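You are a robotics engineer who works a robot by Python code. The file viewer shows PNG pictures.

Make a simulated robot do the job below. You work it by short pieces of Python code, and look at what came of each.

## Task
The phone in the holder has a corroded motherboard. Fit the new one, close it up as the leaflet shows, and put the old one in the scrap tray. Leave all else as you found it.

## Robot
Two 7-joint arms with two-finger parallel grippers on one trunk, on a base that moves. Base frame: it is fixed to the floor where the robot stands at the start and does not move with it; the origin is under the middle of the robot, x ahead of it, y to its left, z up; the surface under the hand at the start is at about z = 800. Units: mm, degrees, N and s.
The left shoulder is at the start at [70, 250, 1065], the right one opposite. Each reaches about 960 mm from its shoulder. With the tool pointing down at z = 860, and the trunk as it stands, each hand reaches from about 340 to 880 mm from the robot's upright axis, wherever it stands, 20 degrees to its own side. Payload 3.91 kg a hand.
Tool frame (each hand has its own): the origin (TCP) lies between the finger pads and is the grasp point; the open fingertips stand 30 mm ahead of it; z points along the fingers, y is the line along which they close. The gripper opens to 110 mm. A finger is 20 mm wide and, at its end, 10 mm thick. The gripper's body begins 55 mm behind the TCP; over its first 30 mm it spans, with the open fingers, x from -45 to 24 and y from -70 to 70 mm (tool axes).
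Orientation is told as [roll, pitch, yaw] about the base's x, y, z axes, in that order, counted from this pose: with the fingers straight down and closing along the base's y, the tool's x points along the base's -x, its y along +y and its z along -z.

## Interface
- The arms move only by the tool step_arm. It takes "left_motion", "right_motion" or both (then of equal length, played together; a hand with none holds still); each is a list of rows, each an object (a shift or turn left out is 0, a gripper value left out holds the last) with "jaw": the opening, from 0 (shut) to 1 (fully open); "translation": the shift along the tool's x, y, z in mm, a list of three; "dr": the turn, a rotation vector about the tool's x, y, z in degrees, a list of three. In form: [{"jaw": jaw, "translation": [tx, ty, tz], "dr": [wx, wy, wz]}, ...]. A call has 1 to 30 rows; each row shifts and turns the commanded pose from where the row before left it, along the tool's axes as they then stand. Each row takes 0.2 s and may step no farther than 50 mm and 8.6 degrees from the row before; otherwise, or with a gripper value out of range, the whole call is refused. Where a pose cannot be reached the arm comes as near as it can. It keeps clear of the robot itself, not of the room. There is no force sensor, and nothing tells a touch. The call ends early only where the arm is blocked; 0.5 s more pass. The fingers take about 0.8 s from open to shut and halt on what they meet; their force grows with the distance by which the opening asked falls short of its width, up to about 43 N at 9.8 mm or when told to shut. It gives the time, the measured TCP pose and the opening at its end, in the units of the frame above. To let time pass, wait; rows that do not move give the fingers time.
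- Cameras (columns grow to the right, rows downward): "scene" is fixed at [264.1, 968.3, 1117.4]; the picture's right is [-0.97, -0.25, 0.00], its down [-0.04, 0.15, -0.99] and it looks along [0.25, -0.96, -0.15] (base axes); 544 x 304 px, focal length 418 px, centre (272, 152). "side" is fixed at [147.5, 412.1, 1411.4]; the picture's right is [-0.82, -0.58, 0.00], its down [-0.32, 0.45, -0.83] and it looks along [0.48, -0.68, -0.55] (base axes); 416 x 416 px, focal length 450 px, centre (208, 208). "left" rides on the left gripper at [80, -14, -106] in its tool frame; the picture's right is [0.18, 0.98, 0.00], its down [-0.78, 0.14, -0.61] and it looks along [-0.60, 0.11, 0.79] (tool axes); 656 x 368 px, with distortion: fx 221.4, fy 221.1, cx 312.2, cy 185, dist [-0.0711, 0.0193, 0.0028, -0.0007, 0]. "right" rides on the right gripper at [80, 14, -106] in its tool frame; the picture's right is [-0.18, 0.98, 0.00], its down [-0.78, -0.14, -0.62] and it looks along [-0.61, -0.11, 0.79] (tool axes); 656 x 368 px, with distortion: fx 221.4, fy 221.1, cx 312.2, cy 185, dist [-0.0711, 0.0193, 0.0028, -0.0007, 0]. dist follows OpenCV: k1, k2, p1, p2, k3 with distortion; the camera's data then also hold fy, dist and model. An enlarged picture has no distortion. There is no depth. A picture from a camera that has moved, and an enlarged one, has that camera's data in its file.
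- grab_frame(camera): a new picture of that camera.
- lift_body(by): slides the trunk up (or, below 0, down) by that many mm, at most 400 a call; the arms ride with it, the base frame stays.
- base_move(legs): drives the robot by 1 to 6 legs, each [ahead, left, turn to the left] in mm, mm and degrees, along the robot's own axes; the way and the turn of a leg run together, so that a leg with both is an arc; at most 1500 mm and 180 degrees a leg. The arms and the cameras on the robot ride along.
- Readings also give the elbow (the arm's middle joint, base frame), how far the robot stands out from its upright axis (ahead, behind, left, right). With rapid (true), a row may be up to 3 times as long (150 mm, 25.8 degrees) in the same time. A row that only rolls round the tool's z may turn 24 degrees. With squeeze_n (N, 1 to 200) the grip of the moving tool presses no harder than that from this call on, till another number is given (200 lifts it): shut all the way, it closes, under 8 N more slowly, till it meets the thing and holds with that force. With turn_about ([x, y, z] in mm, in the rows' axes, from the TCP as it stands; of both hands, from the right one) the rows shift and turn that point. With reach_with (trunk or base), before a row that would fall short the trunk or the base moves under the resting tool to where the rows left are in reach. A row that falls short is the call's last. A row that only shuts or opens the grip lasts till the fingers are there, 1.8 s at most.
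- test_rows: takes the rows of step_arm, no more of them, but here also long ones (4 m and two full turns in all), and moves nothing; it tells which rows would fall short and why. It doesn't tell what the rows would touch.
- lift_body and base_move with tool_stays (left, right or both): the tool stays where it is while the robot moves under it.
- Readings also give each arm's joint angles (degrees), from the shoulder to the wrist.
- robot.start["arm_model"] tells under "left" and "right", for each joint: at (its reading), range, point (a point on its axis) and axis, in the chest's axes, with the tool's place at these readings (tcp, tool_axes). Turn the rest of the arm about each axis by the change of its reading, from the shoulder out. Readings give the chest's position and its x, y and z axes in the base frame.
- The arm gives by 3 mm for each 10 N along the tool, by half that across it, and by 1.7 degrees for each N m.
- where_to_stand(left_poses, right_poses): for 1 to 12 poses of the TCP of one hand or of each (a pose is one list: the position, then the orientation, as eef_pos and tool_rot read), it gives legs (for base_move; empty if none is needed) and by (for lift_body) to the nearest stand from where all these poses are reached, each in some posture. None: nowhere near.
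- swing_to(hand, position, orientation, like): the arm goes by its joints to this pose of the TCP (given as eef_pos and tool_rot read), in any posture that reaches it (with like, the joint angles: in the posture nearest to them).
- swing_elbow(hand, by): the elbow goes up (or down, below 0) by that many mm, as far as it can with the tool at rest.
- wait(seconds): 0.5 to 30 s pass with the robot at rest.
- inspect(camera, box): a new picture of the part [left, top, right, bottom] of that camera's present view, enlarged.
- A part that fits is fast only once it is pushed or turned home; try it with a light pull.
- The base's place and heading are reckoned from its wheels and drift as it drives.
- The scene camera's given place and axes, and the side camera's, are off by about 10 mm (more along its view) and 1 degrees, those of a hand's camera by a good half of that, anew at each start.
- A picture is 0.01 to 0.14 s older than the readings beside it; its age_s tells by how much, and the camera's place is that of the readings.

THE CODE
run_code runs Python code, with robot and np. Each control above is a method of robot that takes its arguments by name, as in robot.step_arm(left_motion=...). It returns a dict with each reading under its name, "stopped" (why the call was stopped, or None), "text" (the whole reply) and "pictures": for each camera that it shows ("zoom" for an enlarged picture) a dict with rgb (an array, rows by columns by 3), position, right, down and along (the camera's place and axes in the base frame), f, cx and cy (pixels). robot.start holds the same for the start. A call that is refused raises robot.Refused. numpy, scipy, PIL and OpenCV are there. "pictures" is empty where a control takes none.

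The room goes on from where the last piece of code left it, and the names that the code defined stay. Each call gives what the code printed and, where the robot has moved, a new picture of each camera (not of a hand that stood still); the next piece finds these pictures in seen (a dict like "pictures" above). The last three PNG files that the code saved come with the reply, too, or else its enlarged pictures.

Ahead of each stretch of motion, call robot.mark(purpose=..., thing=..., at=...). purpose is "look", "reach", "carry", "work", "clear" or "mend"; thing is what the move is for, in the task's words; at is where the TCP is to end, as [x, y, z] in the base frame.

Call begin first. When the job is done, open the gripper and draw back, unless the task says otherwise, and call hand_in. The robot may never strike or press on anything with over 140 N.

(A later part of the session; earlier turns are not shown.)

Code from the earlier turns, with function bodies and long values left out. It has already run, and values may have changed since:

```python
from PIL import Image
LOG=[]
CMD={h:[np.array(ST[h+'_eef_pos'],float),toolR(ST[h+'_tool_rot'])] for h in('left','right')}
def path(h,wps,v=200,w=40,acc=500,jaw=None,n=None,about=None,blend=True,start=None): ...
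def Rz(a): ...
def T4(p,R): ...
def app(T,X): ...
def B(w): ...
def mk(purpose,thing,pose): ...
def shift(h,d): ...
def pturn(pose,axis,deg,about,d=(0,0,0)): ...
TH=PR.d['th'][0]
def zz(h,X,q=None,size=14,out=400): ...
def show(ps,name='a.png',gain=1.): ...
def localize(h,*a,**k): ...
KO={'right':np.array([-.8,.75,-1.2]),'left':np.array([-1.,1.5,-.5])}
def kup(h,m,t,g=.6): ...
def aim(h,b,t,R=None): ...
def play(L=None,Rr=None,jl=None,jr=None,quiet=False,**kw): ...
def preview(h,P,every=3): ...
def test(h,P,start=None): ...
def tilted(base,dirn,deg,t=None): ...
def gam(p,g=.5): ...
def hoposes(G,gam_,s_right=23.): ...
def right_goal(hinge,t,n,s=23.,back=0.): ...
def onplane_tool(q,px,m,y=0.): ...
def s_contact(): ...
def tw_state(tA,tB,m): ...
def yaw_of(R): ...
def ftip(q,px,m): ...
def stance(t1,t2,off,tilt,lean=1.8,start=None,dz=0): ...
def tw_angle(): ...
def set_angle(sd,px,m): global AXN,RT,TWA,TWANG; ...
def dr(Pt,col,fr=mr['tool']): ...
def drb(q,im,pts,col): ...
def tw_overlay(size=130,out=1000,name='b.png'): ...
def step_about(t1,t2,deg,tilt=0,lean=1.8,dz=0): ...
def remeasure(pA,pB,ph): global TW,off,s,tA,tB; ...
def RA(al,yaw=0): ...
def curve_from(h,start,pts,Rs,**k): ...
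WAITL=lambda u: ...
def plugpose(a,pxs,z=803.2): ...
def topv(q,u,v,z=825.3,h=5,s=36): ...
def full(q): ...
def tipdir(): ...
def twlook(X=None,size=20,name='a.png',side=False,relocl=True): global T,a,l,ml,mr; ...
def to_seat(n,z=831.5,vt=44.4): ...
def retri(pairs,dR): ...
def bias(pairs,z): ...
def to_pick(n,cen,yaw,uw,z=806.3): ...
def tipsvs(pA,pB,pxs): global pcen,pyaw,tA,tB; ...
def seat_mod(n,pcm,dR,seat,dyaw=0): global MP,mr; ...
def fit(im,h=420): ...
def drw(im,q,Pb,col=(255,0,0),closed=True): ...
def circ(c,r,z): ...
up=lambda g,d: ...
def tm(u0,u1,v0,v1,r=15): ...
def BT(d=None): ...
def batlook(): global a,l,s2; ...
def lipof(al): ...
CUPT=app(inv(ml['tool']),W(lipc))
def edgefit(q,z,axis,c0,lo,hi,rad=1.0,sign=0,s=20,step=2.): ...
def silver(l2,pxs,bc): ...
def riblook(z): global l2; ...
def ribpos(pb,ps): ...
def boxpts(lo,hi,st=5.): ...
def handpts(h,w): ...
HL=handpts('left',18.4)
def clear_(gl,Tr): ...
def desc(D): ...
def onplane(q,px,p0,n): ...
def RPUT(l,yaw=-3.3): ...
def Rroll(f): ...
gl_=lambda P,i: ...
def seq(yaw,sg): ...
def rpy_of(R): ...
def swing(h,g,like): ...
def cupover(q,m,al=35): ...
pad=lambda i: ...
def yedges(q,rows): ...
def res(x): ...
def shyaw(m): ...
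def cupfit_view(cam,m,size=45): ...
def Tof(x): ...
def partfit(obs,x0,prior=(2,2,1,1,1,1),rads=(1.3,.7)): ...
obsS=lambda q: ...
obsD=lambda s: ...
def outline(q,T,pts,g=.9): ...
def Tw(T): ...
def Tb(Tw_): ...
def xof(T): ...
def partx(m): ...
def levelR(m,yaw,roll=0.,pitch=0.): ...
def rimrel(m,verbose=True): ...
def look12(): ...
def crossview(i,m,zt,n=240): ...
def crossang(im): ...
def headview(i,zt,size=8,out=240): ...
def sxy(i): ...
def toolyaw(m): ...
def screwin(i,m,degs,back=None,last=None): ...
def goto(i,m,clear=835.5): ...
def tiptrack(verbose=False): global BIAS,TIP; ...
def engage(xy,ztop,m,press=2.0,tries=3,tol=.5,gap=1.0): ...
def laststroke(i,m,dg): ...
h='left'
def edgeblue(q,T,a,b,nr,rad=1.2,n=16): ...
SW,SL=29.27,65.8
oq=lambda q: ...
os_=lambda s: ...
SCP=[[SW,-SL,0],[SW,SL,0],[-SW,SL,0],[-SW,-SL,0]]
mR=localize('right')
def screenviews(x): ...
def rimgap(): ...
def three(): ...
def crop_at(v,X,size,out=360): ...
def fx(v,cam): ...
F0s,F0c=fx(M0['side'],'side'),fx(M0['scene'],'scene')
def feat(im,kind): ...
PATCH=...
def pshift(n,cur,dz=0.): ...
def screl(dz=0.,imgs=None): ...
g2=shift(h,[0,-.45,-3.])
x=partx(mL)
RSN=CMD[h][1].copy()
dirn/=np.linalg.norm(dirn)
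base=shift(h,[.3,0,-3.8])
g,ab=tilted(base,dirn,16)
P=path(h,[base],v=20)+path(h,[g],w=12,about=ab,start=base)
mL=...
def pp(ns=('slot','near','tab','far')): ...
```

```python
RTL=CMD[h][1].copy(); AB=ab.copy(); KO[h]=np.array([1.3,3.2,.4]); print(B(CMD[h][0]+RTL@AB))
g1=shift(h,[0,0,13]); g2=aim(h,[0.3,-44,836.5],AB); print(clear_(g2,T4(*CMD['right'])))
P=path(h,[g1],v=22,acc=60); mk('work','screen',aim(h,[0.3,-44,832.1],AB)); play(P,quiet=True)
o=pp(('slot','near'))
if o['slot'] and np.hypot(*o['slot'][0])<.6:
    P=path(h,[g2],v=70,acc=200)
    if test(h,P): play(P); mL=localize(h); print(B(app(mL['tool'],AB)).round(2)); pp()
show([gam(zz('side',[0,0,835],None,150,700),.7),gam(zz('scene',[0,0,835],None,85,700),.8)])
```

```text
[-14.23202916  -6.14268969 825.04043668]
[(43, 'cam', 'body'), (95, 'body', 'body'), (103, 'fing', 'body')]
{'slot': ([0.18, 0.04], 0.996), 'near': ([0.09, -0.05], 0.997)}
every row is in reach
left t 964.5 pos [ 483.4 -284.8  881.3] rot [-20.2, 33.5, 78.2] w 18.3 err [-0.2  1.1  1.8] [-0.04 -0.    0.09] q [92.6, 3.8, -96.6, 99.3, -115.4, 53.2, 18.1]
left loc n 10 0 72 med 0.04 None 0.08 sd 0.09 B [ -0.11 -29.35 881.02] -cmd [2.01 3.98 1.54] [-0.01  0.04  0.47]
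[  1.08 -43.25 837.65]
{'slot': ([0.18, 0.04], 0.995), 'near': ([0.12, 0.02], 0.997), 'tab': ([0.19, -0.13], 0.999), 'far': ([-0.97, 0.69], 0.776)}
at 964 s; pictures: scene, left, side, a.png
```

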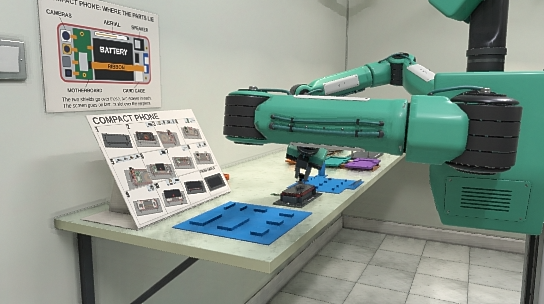

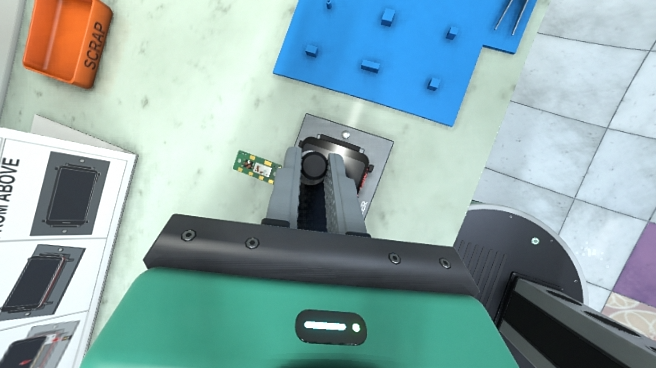

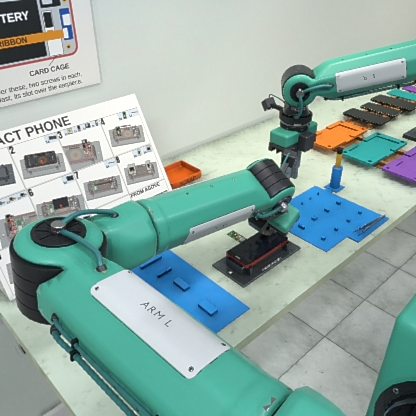

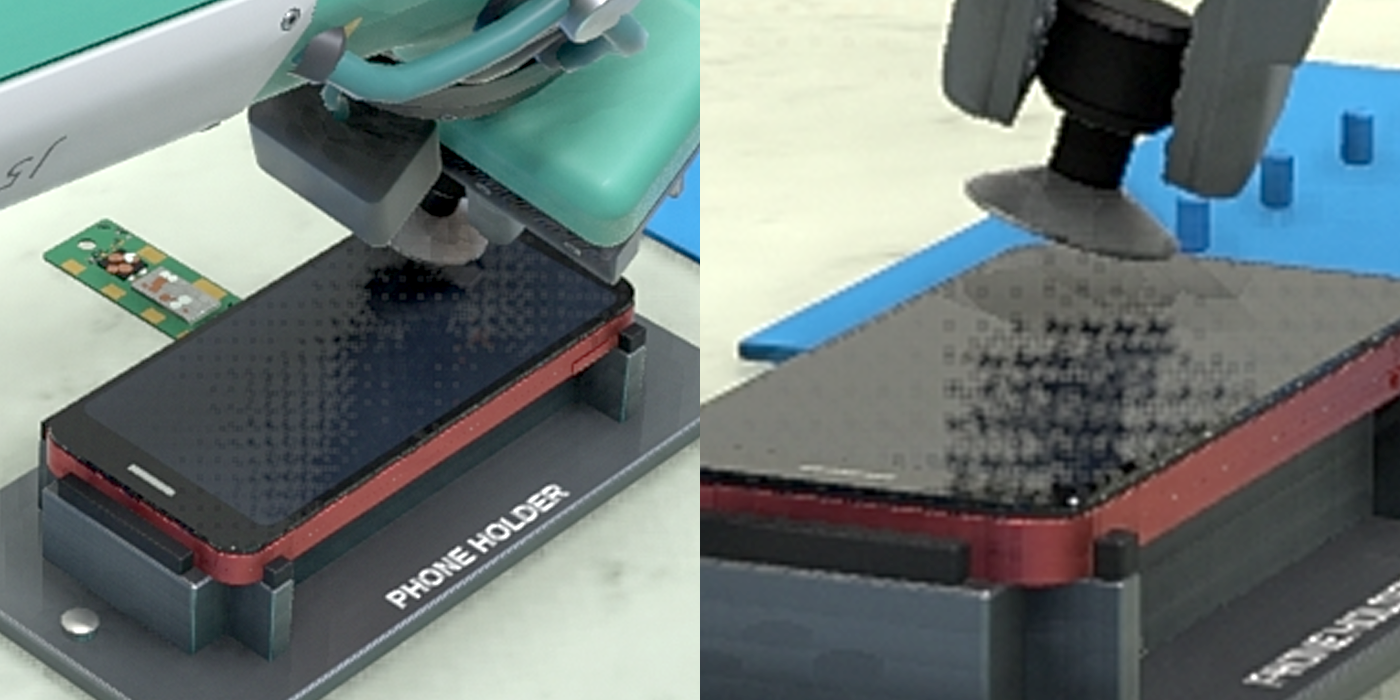

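```python
kup(h,mL,AB,.8)
def rimpress(v,depth=8.7):
    g0=aim(h,[.3,v,833],AB); g=aim(h,[.3,v+.3,832.06-depth],AB)
    return path(h,[g0],v=40,acc=200)+path(h,[g],v=16,start=g0)+[g]
e0=[gam(zz('right',p,mR,22,360),.7) for p in([27,-62,831],[0,-66,831],[-27,-62,831],[27,55,831])]
play(rimpress(-44)); mL=localize(h); print(B(app(mL['tool'],AB)).round(2)); pp()
e1=[gam(zz('right',p,mR,22,360),.7) for p in([27,-62,831],[0,-66,831],[-27,-62,831],[27,55,831])]
Image.fromarray(np.concatenate([np.concatenate(e0,1),np.concatenate(e1,1)])).save('a.png')
```

```text
left t 965.9 pos [ 483.8 -285.9  875.8] rot [-20.7, 34.3, 77.9] w 18.3 err [ 0.9  0.2 10.4] [-0.91 -0.24  0.07] q [91.6, 3.9, -96.9, 99.4, -117.3, 52.5, 18.9]
left loc n 10 0 71 med 0.03 None 0.07 sd 0.08 B [ -1.16 -30.14 875.02] -cmd [1.58 3.51 9.64] [-0.85 -0.42  0.45]
[  0.37 -44.68 831.87]
{'slot': ([0.25, -0.07], 0.994), 'near': ([0.17, 0.03], 0.998), 'tab': ([0.2, -0.15], 0.999), 'far': None}
at 966 s; pictures: scene, left, side, a.png
```

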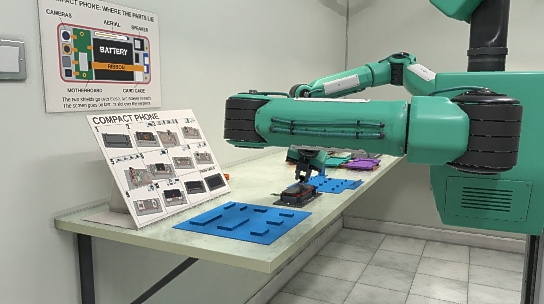

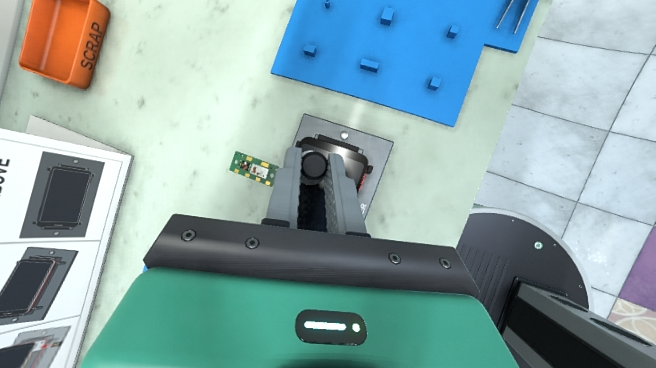

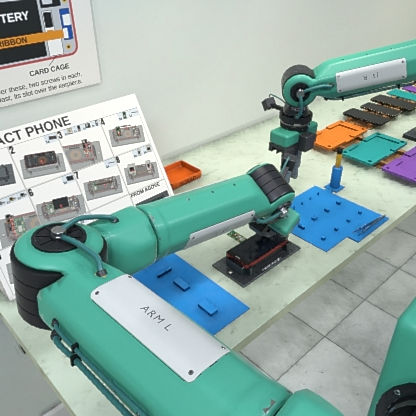

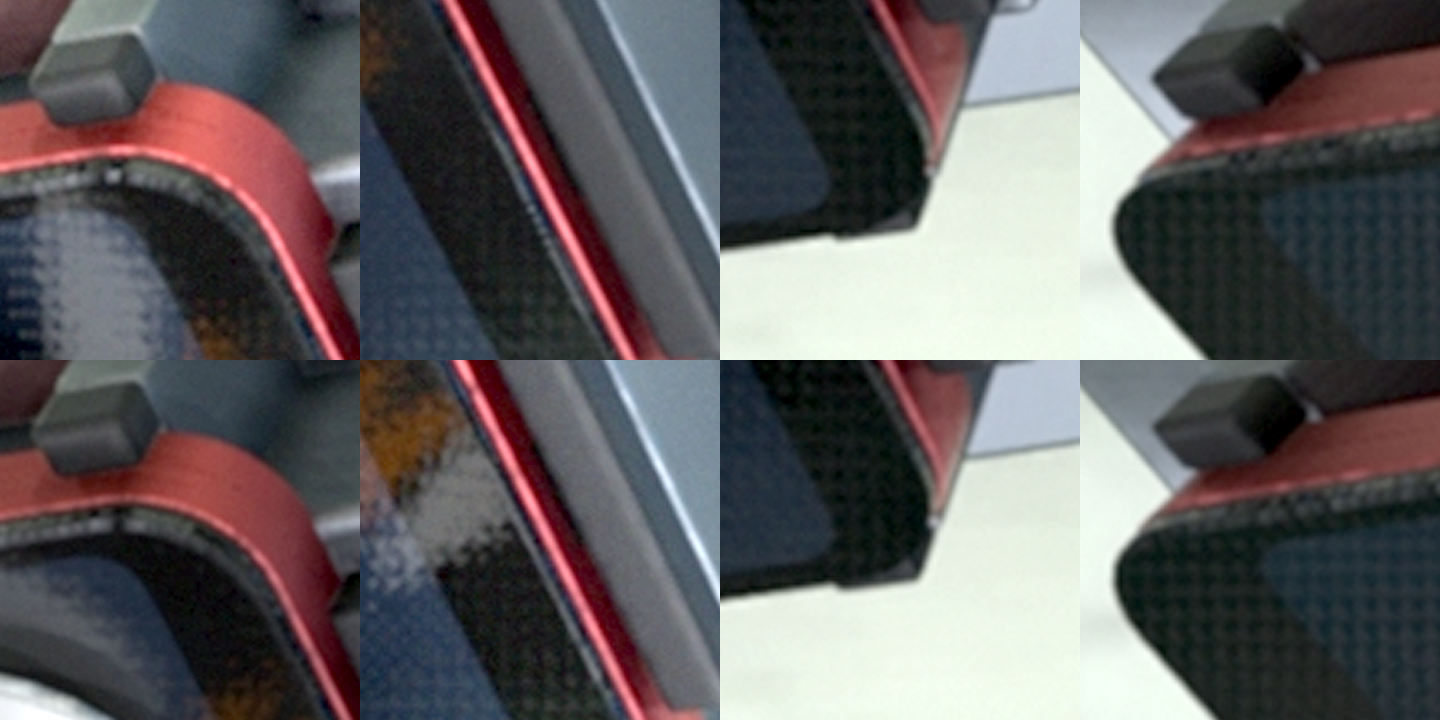

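```python
mk('work','screen',aim(h,[0.3,44,832.1],AB))
g1=aim(h,[.3,-43.8,836],AB); g2=aim(h,[.3,44,837],AB)
P=path(h,[g1],v=25,acc=100); P+=path(h,[g2],v=90,acc=250,start=g1)
keep=CMD[h]; CMD[h]=list(g2); P+=rimpress(44); CMD[h]=keep
if test(h,P):
    play(P); mL=localize(h); print(B(app(mL['tool'],AB)).round(2)); pp()
    show([gam(zz('side',[0,0,835],None,150,700),.7),gam(zz('scene',[0,40,835],None,85,700),.8)])
```

```text
every row is in reach
left t 969.6 pos [ 500.8 -199.7  875.4] rot [-20.8, 34.4, 77.8] w 18.3 err [ 0.5  0.1 10. ] [-1.02 -0.3   0.03] q [93.1, 16.4, -98.6, 109.5, -116.5, 50.2, 16.8]
left loc n 7 0 70 med 0.04 None 0.07 sd 0.07 B [ -1.83  57.24 874.78] -cmd [0.9  2.89 9.33] [-0.78 -0.49  0.48]
[ -0.24  42.76 831.61]
{'slot': ([-0.14, 0.34], 0.961), 'near': ([-0.0, 0.16], 0.997), 'tab': ([-0.03, 0.15], 1.0), 'far': ([0.06, 0.23], 0.998)}
at 970 s; pictures: scene, left, side, a.png
```

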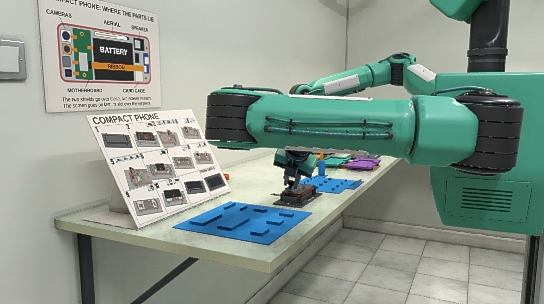

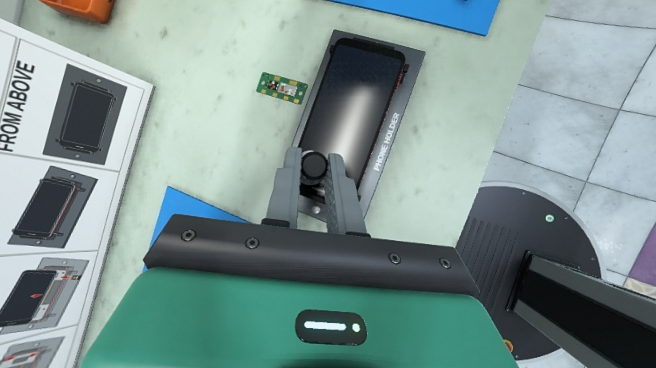

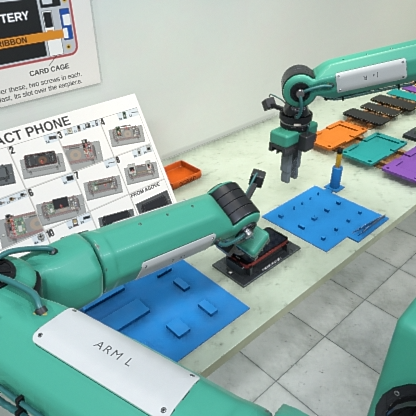

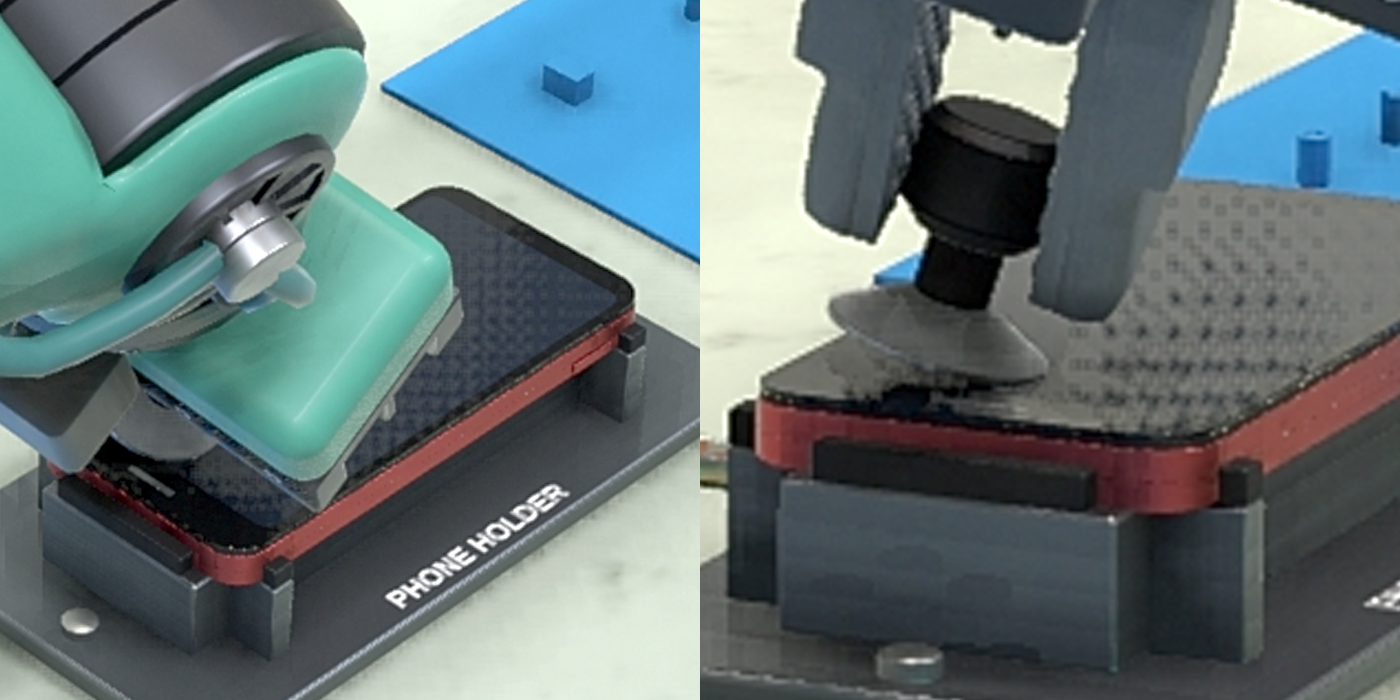

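```python
KO[h]=np.array([1.6,3.2,.5])
g1=shift(h,[0,0,14]); g2=aim(h,[1.2,0,839],CUPT,RSN); g3=aim(h,[1.2,0,834.5],CUPT,RSN); g4=aim(h,[1.2,.2,832.8-5.6],CUPT,RSN)
P=path(h,[g1],v=28,acc=100); P+=path(h,[g2],v=70,w=18,acc=250,start=g1,about=AB); P+=path(h,[g3,g4],v=18,start=g2)+[g4]
print([B(p+R@AB).round(1).tolist() for p,R in P])
if test(h,P):
    mk('work','screen',aim(h,[1.2,0,832.8],CUPT,RSN)); play(P); mL=localize(h); print(B(app(mL['tool'],CUPT)).round(2)); pp()
    bef=three(); z_=B(app(mL['tool'],CUPT))[2]-B(CMD[h][0]+CMD[h][1]@CUPT)[2]; print(z_)
    g=shift(h,[0,0,z_-.5+1.8]); play(path(h,[g],v=14)); mL=localize(h); print(B(app(mL['tool'],CUPT)).round(2)); pp()
    aft=three()
    Image.fromarray(np.concatenate([np.concatenate([gam(k,.7) for k in r_],1) for r_ in(bef,aft)])).save('a.png')
```

```text
[[-1.6, 40.4, 824.0], [-1.6, 40.4, 829.1], [-1.6, 40.4, 834.2], [-1.6, 40.4, 836.1], [-2.6, 36.9, 836.3], [-5.1, 27.4, 836.8], [-7.9, 17.3, 837.3], [-10.6, 7.1, 837.8], [-13.2, -2.3, 838.3], [-14.1, -5.9, 838.5], [-14.1, -5.9, 835.7], [-14.1, -5.8, 832.6], [-14.1, -5.7, 829.5], [-14.1, -5.7, 826.7], [-14.1, -5.7, 826.7]]
every row is in reach
left t 972.7 pos [ 491.2 -242.8  874.1] rot [-0.8, 35.5, 89.2] w 18.3 err [ 0.4 -0.1  6.2] [-0.35  0.07  0.11] q [89.9, 11.0, -94.0, 98.8, -95.7, 50.6, 7.2]
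left loc n 13 0 57 med 0.03 None 0.08 sd 0.08 B [ -1.95  14.13 873.96] -cmd [1.61 3.63 6.01] [-0.45  0.04  0.42]
[  1.28   0.32 832.81]
{'slot': ([0.2, 0.23], 0.995), 'near': ([0.18, 0.2], 0.999), 'tab': ([0.08, 0.06], 0.999), 'far': ([0.07, 0.37], 0.998)}
6.1213224909623705
left t 973.6 pos [ 491.2 -243.1  874.4] rot [-0.4, 35.0, 89.3] w 18.3 err [ 0.4 -0.4 -1. ] [ 0.15  0.39 -0.02] q [90.2, 10.9, -93.8, 98.7, -95.2, 51.3, 7.2]
left loc n 13 0 56 med 0.04 None 0.09 sd 0.07 B [ -1.62  13.57 875.4 ] -cmd [ 1.94  3.08 -0.01] [0.06 0.36 0.46]
[  1.39   0.14 834.11]
{'slot': ([1.62, -1.36], 0.992), 'near': ([1.38, -1.67], 0.995), 'tab': ([1.31, -1.59], 0.999), 'far': ([1.24, -1.17], 0.998)}
at 974 s; pictures: scene, left, side, a.png
```

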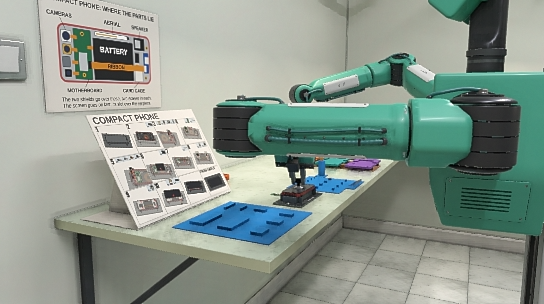

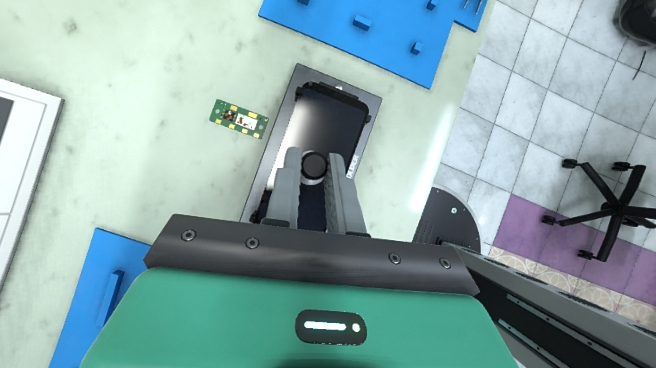

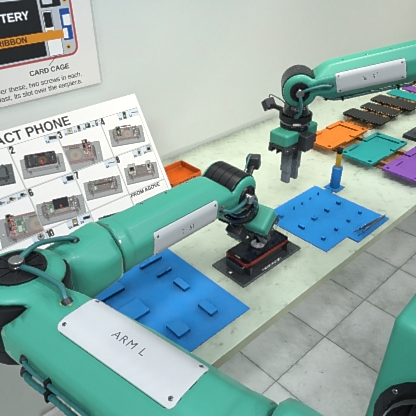

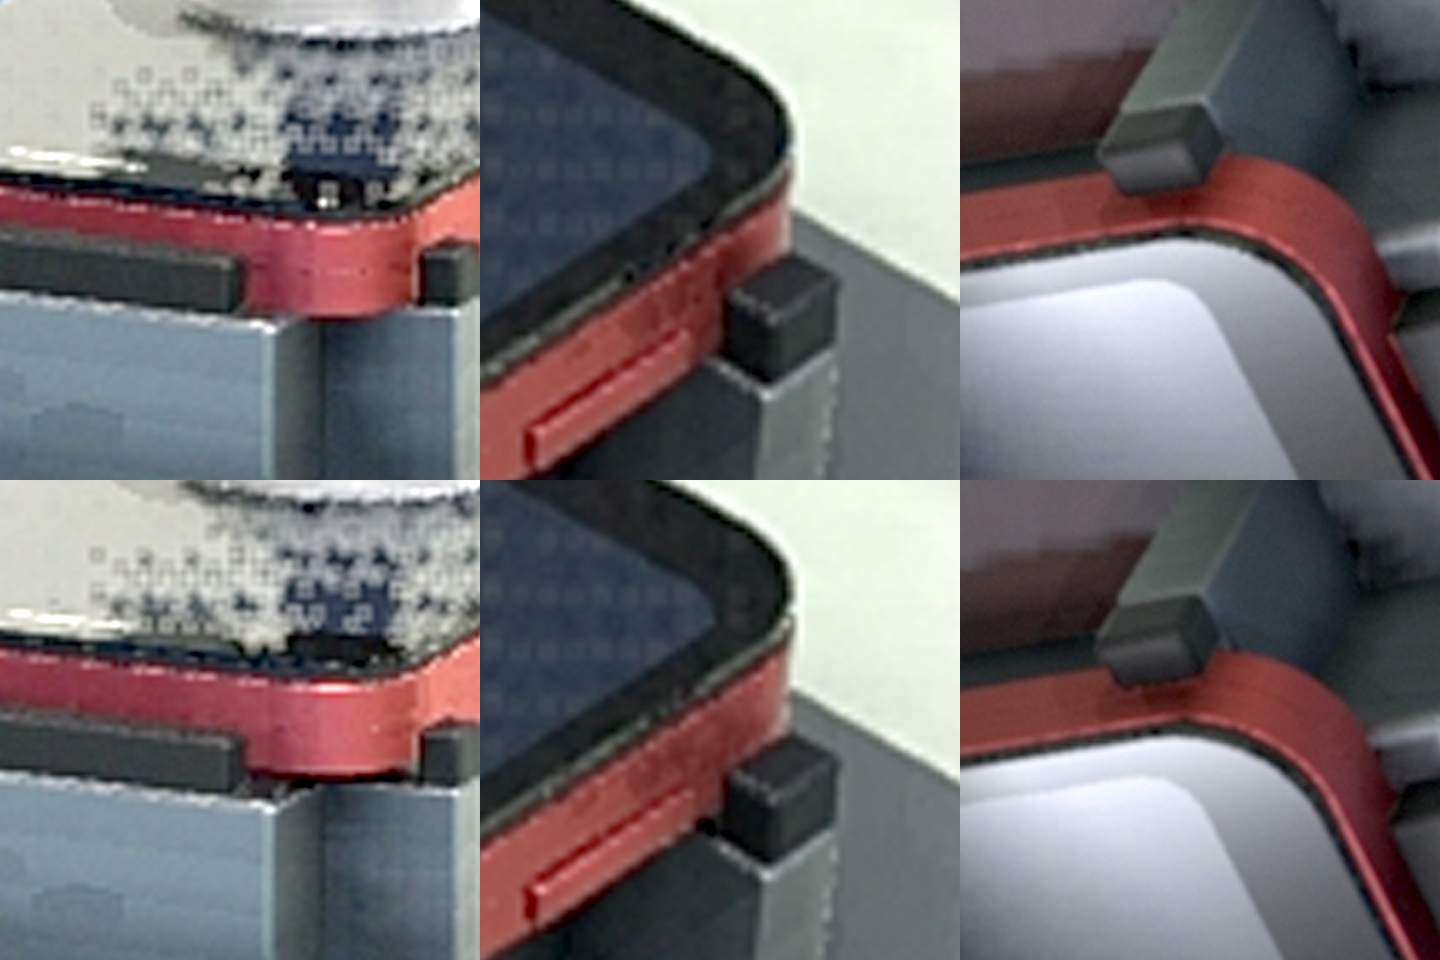

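```python
base=shift(h,[0,0,-1.3-6.3]); g,ab=tilted(base,dirn,16)
P=path(h,[base],v=16)+path(h,[g],w=12,about=ab,start=base)
if test(h,P):
    mk('clear','screen',g); play(P)
    mL=localize(h); print(B(app(mL['tool'],CUPT)).round(2),B(app(mL['tool'],ab)).round(2)); pp(('slot','near'))
    show([gam(zz('side',[0,0,835],None,150,700),.7),gam(zz('scene',[0,20,835],None,85,700),.8)])
for i,l in enumerate(LOG):
    s=l['st']; p=np.array(s['left_eef_pos'],float); c=l['cmd']['left'][0]; b=B(p)
    if 150<i and s['time_s']<711 and abs(b[0])<60 and abs(b[1])<90 and b[2]<900 and 17.5<s['left_width']<19 and (i==0 or np.linalg.norm(c-LOG[i-1]['cmd']['left'][0])>.05):
        print(i,s['time_s'],'L',b.round(1),'dz',round(p[2]-c[2],1),s['left_tool_rot'],'| R',B(np.array(s['right_eef_pos'],float)).round(0),s['right_width'])
```

```text
every row is in reach
left t 976.3 pos [ 478.8 -242.2  875.7] rot [-20.3, 33.9, 78.1] w 18.3 err [-0.2  0.4  5.8] [-0.45 -0.    0.05] q [93.0, 9.6, -98.6, 106.3, -117.7, 51.8, 20.6]
left loc n 10 0 75 med 0.04 None 0.1 sd 0.06 B [-13.31  11.31 875.77] -cmd [1.88 3.12 5.83] [-0.45  0.02  0.38]
[  1.06  -0.24 836.35] [-12.14  -2.93 832.51]
{'slot': ([0.27, -0.65], 0.994), 'near': ([-0.14, -0.24], 0.998)}
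157 247.4 L [ -3.1  42.8 880.9] dz -0.5 [0.2, -0.1, -11.5] | R [  51. -364.  963.] 12.8
158 248.4 L [ -1.2  45.  873.1] dz 2.0 [0.2, -0.2, -11.5] | R [  50. -364.  963.] 12.8
159 249.5 L [ -1.1  44.9 876.8] dz -1.1 [0.3, -0.1, -11.5] | R [  50. -365.  962.] 12.8
160 251.2 L [ -2.5  44.  875.3] dz 3.4 [0.1, 0.0, -11.5] | R [  54. -370.  925.] 12.8
166 260.8 L [ -2.5  44.1 875.4] dz -0.5 [0.2, -0.1, -11.6] | R [  0.  -4. 849.] 58.5
167 261.4 L [ -1.8  44.7 876.4] dz -1.1 [0.2, -0.1, -11.6] | R [  0.  -4. 849.] 58.5
168 262.5 L [ -1.6  43.8 883.8] dz -1.7 [0.2, -0.1, -11.6] | R [  1.  -5. 849.] 80.5
178 284.1 L [-10.9  63.9 899.1] dz -0.7 [-0.2, -0.2, -134.9] | R [ -0. -63. 846.] 80.5
179 285.9 L [ -6.  -49.8 880.3] dz -0.2 [0.1, -0.2, -112.0] | R [ -0. -62. 846.] 80.5
180 286.8 L [ -5.4 -52.4 876. ] dz 0.1 [0.1, -0.1, -112.0] | R [ -2. -63. 844.] 80.5
181 287.4 L [ -5.3 -51.3 873.4] dz 2.3 [0.2, -0.1, -112.0] | R [ -2. -63. 844.] 80.5
183 297.1 L [ -6.4 -52.5 878.5] dz 0.6 [-0.1, 0.0, -112.0] | R [ -2. -62. 843.] 59.3
184 308.0 L [ -6.5 -51.9 883.9] dz -0.0 [-0.1, 0.0, -112.0] | R [ -4. -62. 844.] 80.2
328 498.9 L [ -6.3  -8.8 877.6] dz 0.0 [-0.2, 34.7, 78.2] | R [ -2. -60. 940.] 1.2
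329 500.0 L [ -6.7  -9.5 870.7] dz 3.0 [-0.3, 34.8, 78.1] | R [ -0. -59. 934.] 1.2
330 501.3 L [ -7.3  -8.2 875.3] dz 1.1 [-0.1, 34.7, 78.1] | R [ -0. -59. 934.] 1.2
331 502.4 L [ -4.8  -8.2 870.9] dz 5.3 [-0.4, 34.9, 78.1] | R [ -0. -59. 934.] 1.2
332 504.0 L [ -5.6  -7.7 872.3] dz -0.9 [-0.3, 34.7, 78.1] | R [ -0. -59. 934.] 1.2
458 643.3 L [ -6.5  -8.9 878.8] dz 0.0 [0.2, 35.0, 78.5] | R [  1. -79. 954.] 1.1
459 644.5 L [ -4.1  -7.6 872.6] dz -0.6 [0.1, 35.0, 78.0] | R [  1. -79. 954.] 1.1
460 645.1 L [ -5.   -7.7 874.5] dz 1.3 [0.1, 35.0, 78.0] | R [  1. -79. 954.] 1.1
461 645.4 L [ -5.1  -7.7 874.7] dz 1.7 [0.2, 34.9, 78.0] | R [  1. -79. 954.] 1.1
462 646.5 L [ -5.8  -7.9 871.2] dz 2.2 [0.0, 35.0, 78.0] | R [  1. -79. 954.] 1.1
463 647.3 L [ -5.9  -7.8 871. ] dz 6.4 [-0.1, 35.2, 77.9] | R [  1. -79. 954.] 1.1
464 649.6 L [  5.3  -7.8 872.8] dz 6.1 [17.3, 34.5, 87.7] | R [  1. -79. 955.] 1.1
465 652.2 L [  0.5  -2.1 868.7] dz 5.7 [12.0, 46.7, 85.9] | R [  1. -79. 955.] 1.1
466 653.0 L [  0.2  -2.2 868.4] dz 8.3 [11.5, 46.8, 85.7] | R [ -0. -78. 954.] 1.1
467 654.3 L [ -4.8  -5.4 871.2] dz 7.9 [0.5, 41.9, 78.7] | R [  0. -78. 954.] 1.1
471 660.8 L [-11.5  -4.2 870.6] dz 5.0 [20.2, 33.9, 149.8] | R [  0. -79. 956.] 1.1
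472 662.4 L [-12.1  -4.9 877.5] dz -0.1 [19.8, 33.3, 149.7] | R [  1. -80. 956.] 1.1
503 693.9 L [-37.6 -14.1 865.9] dz 1.1 [-0.3, 75.8, 163.0] | R [-13.   9. 944.] 2.6
504 695.2 L [-38.2 -13.  860. ] dz 1.2 [-0.3, 76.0, 163.0] | R [-14.  10. 944.] 2.6
at 986 s; pictures: scene, left, side, a.png
```

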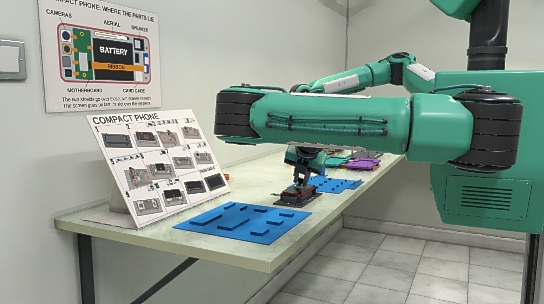

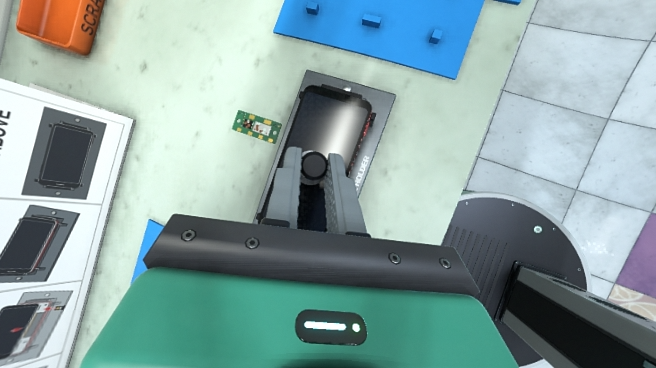

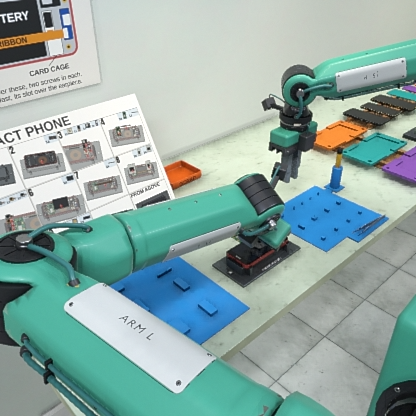

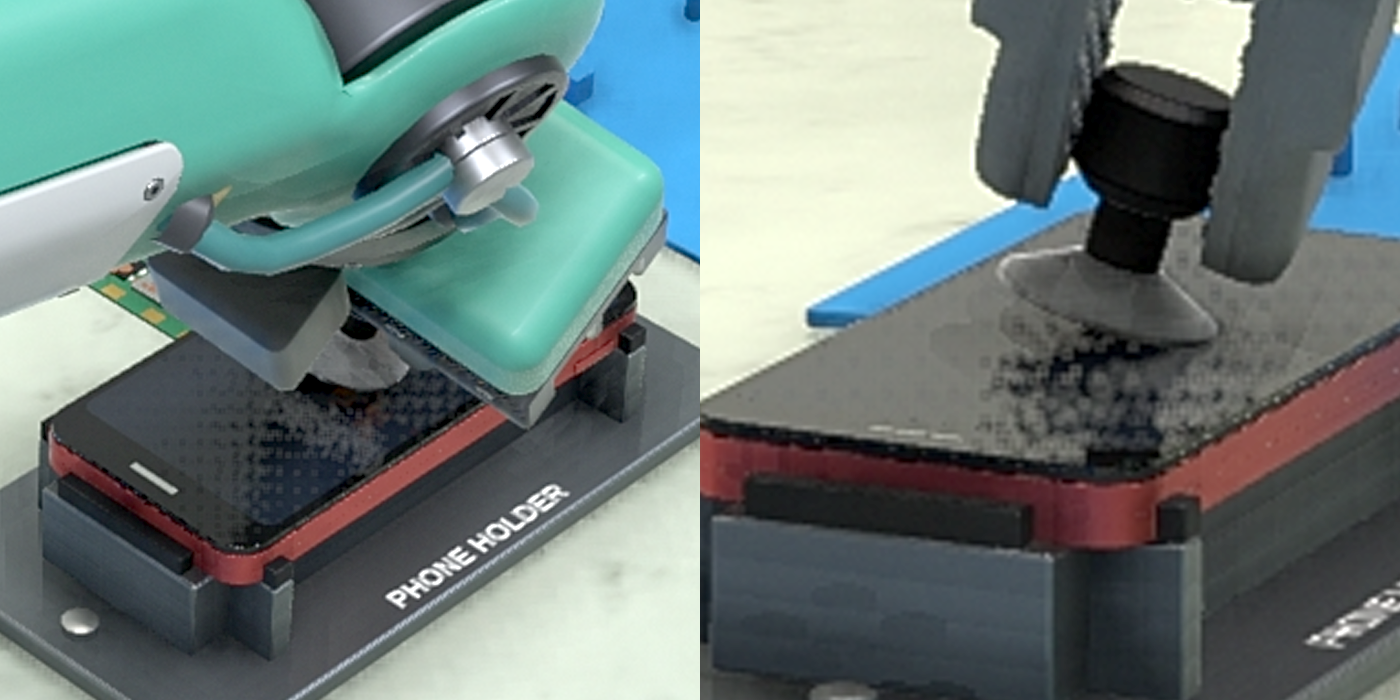

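```python
mR=localize('right'); rimgap()
c1=crop_at(F0c,[0,62,830],75,1200); c2=zz('scene',[0,62,830],None,75,1200)
Image.fromarray(np.concatenate([gam(c1,.7)[420:760],gam(c2,.7)[420:760]])).save('b.png')
```

```text
right loc n 21 1 67 med 0.05 0.08 0.11 sd 0.05 B [  67.6  -175.69  923.45] -cmd [-0.4   1.34  1.41] [-0.57 -0.16  0.25]
at 1002 s; pictures: a.png, b.png
```

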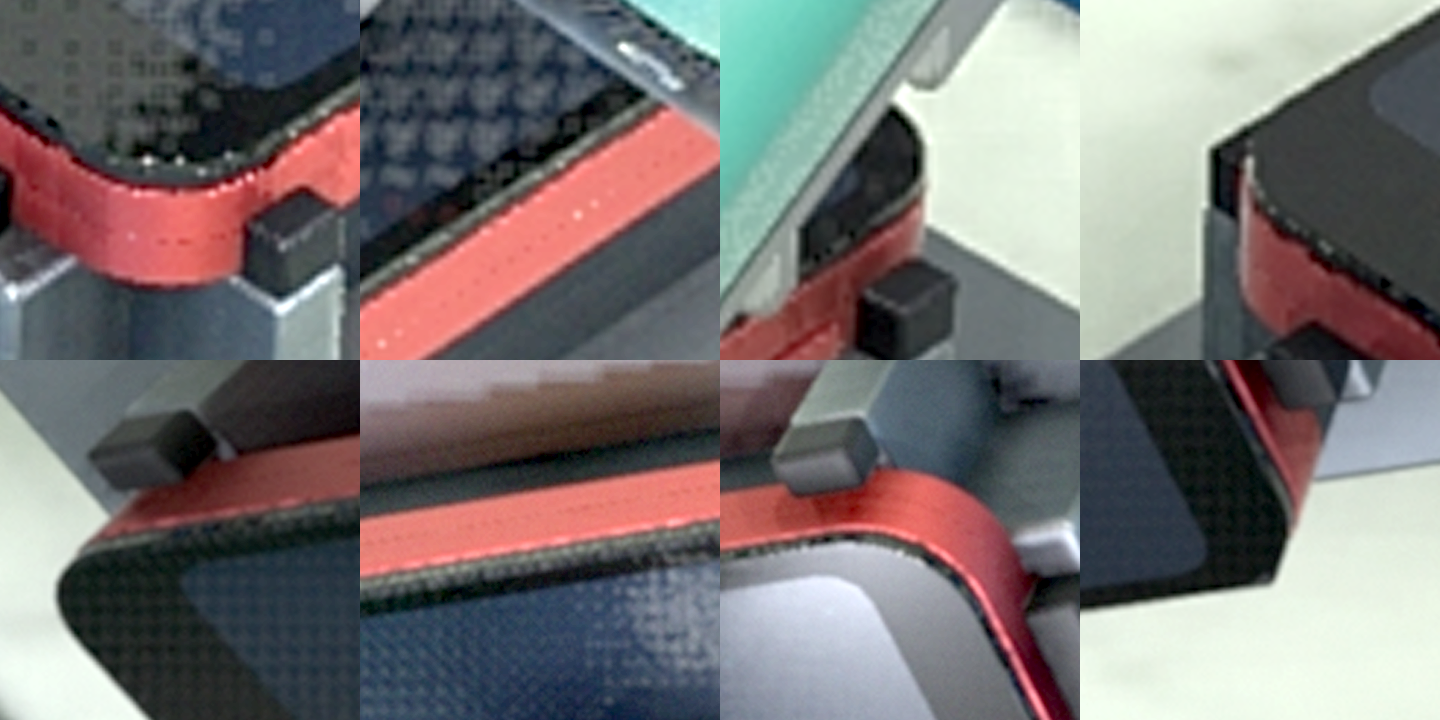

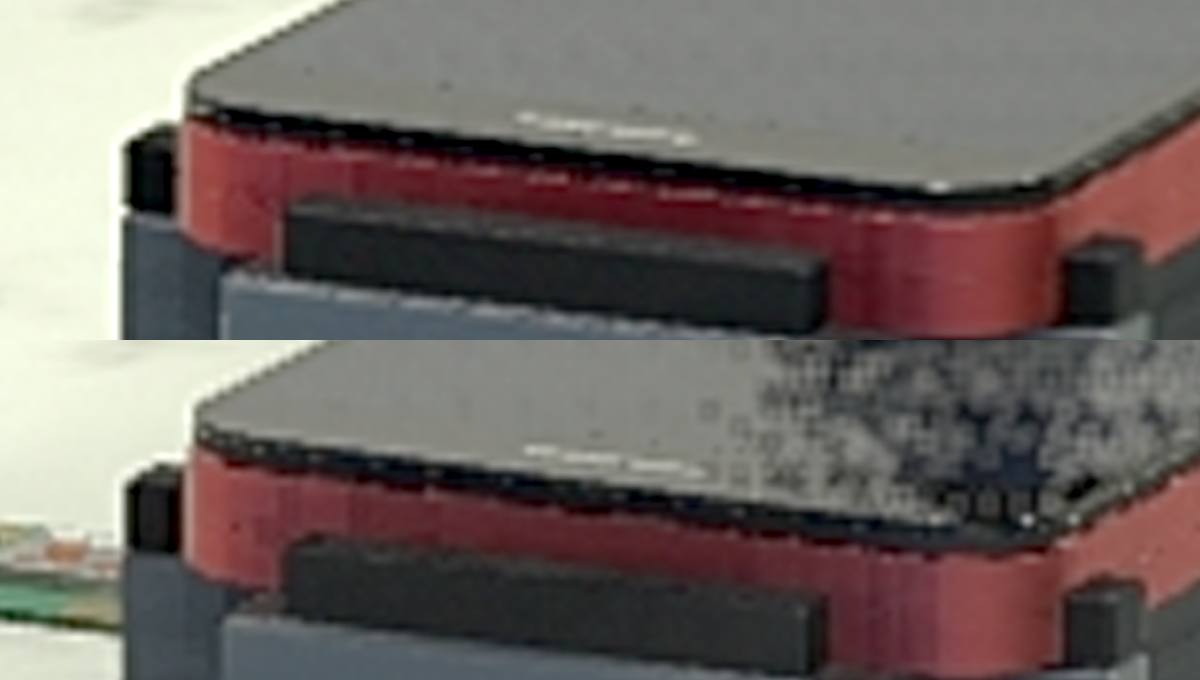

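```python
mk('mend','phone',shift(h,[0,0,-2.2]))
g=shift(h,[0,0,-2.2]); play([g,g]); mL=localize(h); print(B(app(mL['tool'],ab)).round(2)); pp(('slot','near'))
c2=zz('scene',[0,62,830],None,75,1200)
Image.fromarray(np.concatenate([gam(c1,.7)[420:760],gam(c2,.7)[420:760]])).save('b.png')
```

```text
left t 1002.6 pos [ 479.  -242.3  875.5] rot [-20.7, 34.1, 77.9] w 18.3 err [0.  0.3 7.7] [-0.71 -0.29  0.07] q [92.9, 9.7, -98.6, 106.5, -118.4, 51.7, 20.9]
left loc n 10 0 76 med 0.04 None 0.12 sd 0.09 B [-13.92  11.74 875.27] -cmd [1.25 3.54 7.49] [-0.8  -0.35  0.41]
[-12.45  -2.76 832.11]
{'slot': ([0.05, -0.72], 0.995), 'near': ([-0.25, -0.25], 0.998)}
at 1012 s; pictures: scene, side, b.png
```

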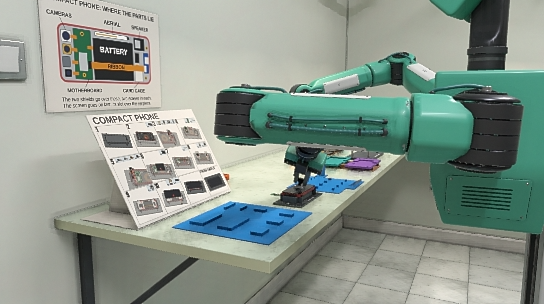

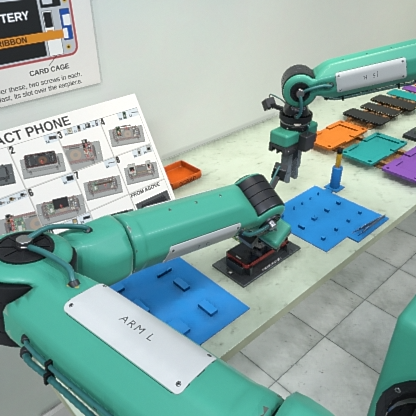

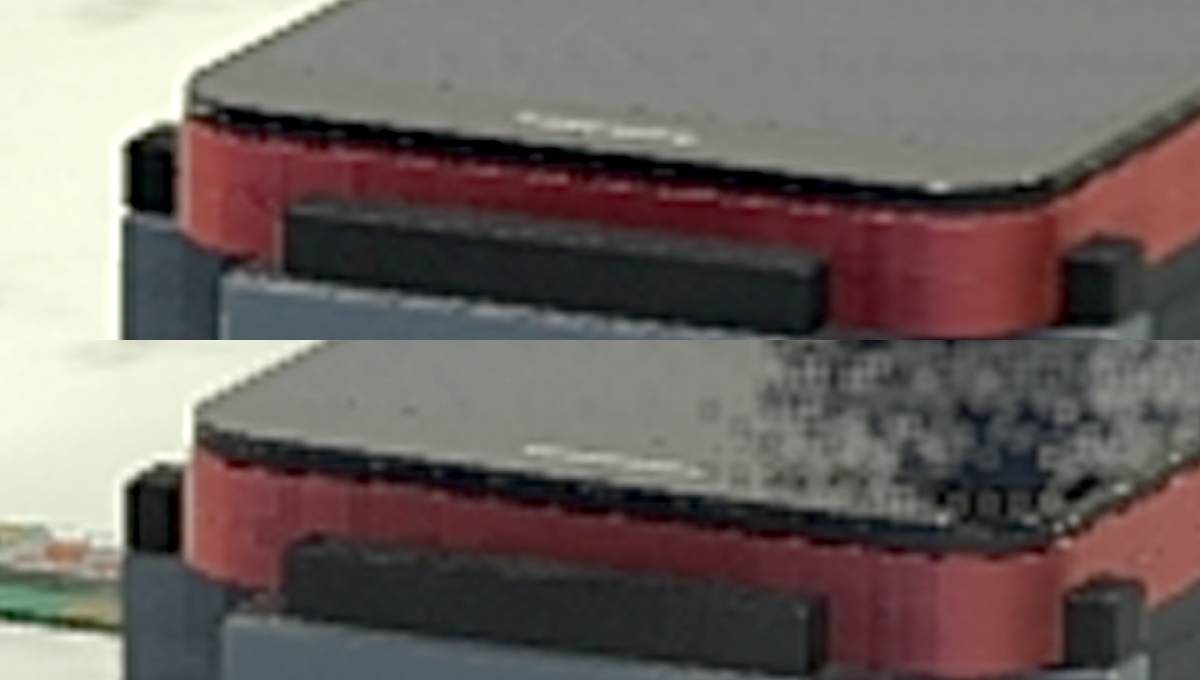

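```python
mk('clear','screen',shift(h,[0,0,9.5]))
g=shift(h,[0,0,9.5]); play(path(h,[g],v=14)); mL=localize(h); print(B(app(mL['tool'],ab)).round(2)); pp(('slot','near'))
c2=zz('scene',[0,62,830],None,75,1200)
Image.fromarray(np.concatenate([gam(c1,.7)[420:760],gam(c2,.7)[100:760]])).save('b.png')
```

```text
left t 1013.7 pos [ 478.1 -244.   878.4] rot [-20.2, 33.7, 78.2] w 18.3 err [-0.9 -1.4  1.2] [-0.23  0.04  0.1 ] q [93.3, 9.6, -98.3, 106.4, -117.1, 52.4, 20.5]
left loc n 10 0 75 med 0.06 None 0.14 sd 0.11 B [-13.46  11.71 877.95] -cmd [1.73 3.51 0.73] [0.07 0.12 0.42]
[-12.35  -2.13 834.56]
{'slot': None, 'near': ([0.04, -0.16], 0.997)}
at 1023 s; pictures: scene, side, b.png
```

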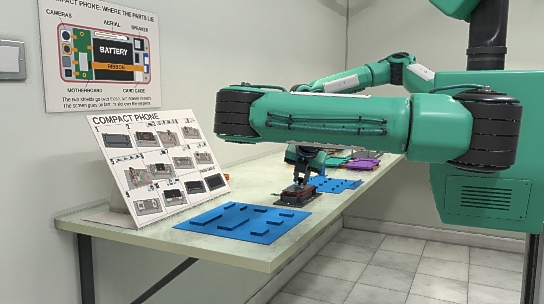

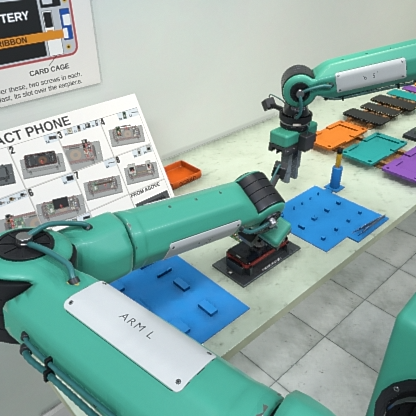

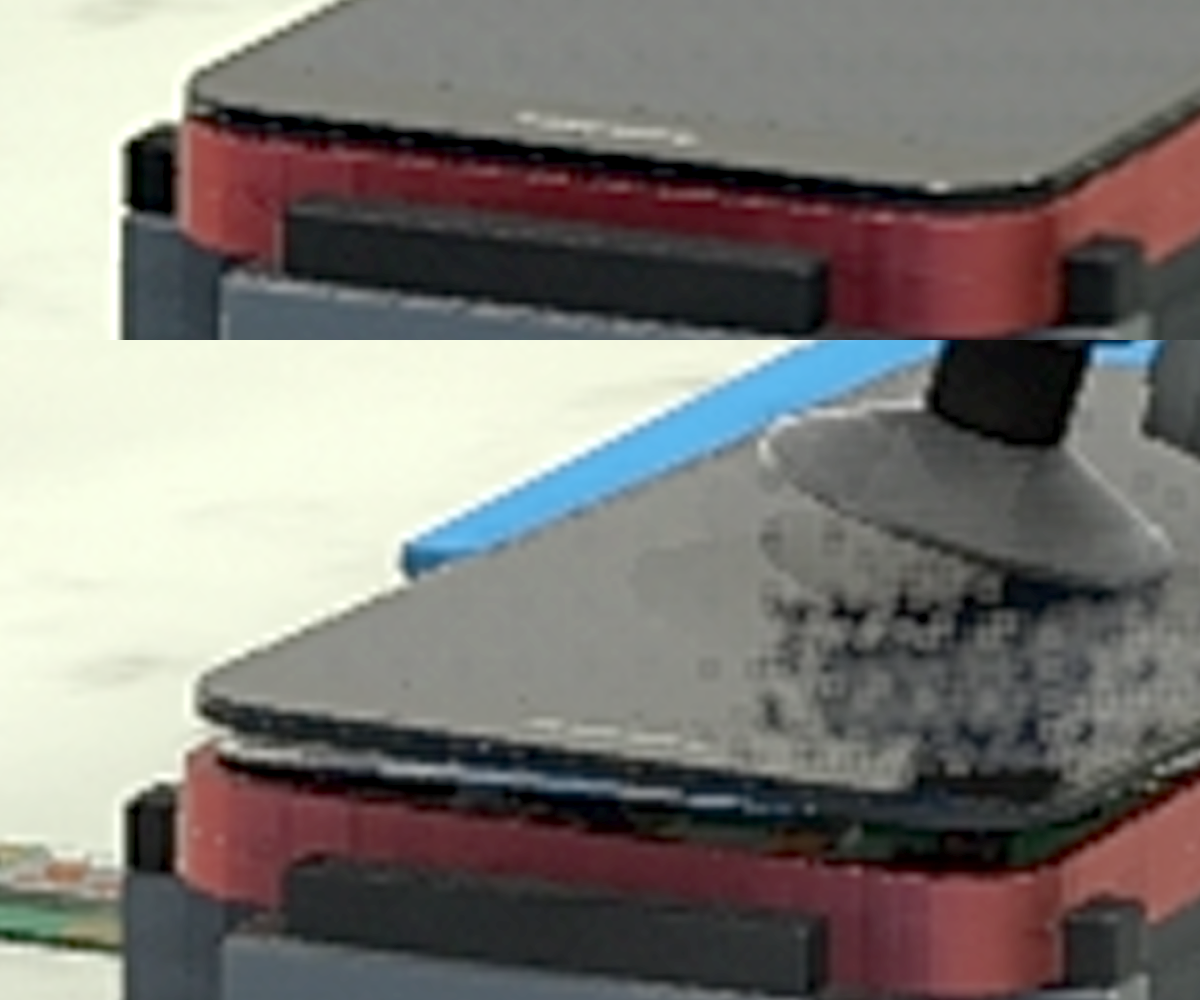

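```python
def slotpos(dz):
    p=np.array(PATCH['slot'][0])+[0,0,dz]; return pshift('slot',zz('side',p,None,20,280),dz)
print(slotpos(2.5),pp(('near','tab')))
q=zz('left',[0,-15,835],mL,140,1000); x=partfit([(q,[-20,-SL,0],[20,-SL,0],[0,-1,0],.1),(q,[SW,-50,0],[SW,-20,0],[1,0,0],.1)],[0,0,835.2,0,0,0],prior=(1,1,.05,.05,.05,.3))
Image.fromarray(outline(q,Tof(x),SCP,.6)).save('a.png')
base=shift(h,[0,0,-9.5]); g=pturn(base,np.cross([0,0,1],np.r_[dirn,0]),17,ab); P=path(h,[base],v=20)+path(h,[g],w=14,about=ab,start=base); preview(h,P,3); print(clear_(g,T4(*CMD['right'])))
for k_,Pl in HL.items(): print(k_,B(Pl@g[1].T+g[0])[:,2].min().round(1)+7.5)
```

```text
{'near': ([0.01, -0.08], 0.998), 'tab': ([-0.16, -0.11], 0.998)}
(array([-0.08243534, -0.77685052]), np.float32(0.9931425)) {'near': ([0.01, -0.08], 0.998), 'tab': ([-0.16, -0.11], 0.998)}
fit [ -1.04   0.96 835.2    0.     0.    -0.33] [-0.01, -0.01]
every row is in reach
[  93.    9.  -99.  106. -117.   52.   20.] 0.0 [-15.   8. 874.] [[-83.0, 473.0, 1079.0], [-80.0, 107.0, 1023.0]]
[  92.    9.  -99.  106. -119.   52.   20.] 0.0 [-16.   8. 868.] [[-83.0, 472.0, 1075.0], [-82.0, 107.0, 1016.0]]
[  93.    8. -100.  108. -128.   55.   25.] 0.0 [-21.   7. 868.] [[-82.0, 466.0, 1076.0], [-103.0, 102.0, 1010.0]]
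[  93.    7. -102.  111. -137.   59.   29.] 0.0 [-26.   6. 867.] [[-81.0, 458.0, 1076.0], [-127.0, 98.0, 999.0]]
[(110, 'cam', 'body'), (134, 'body', 'body'), (142, 'fing', 'body')]
fing 837.4
body 850.8
cam 968.2
cup 831.7
at 1030 s; pictures: scene, side, a.png
```

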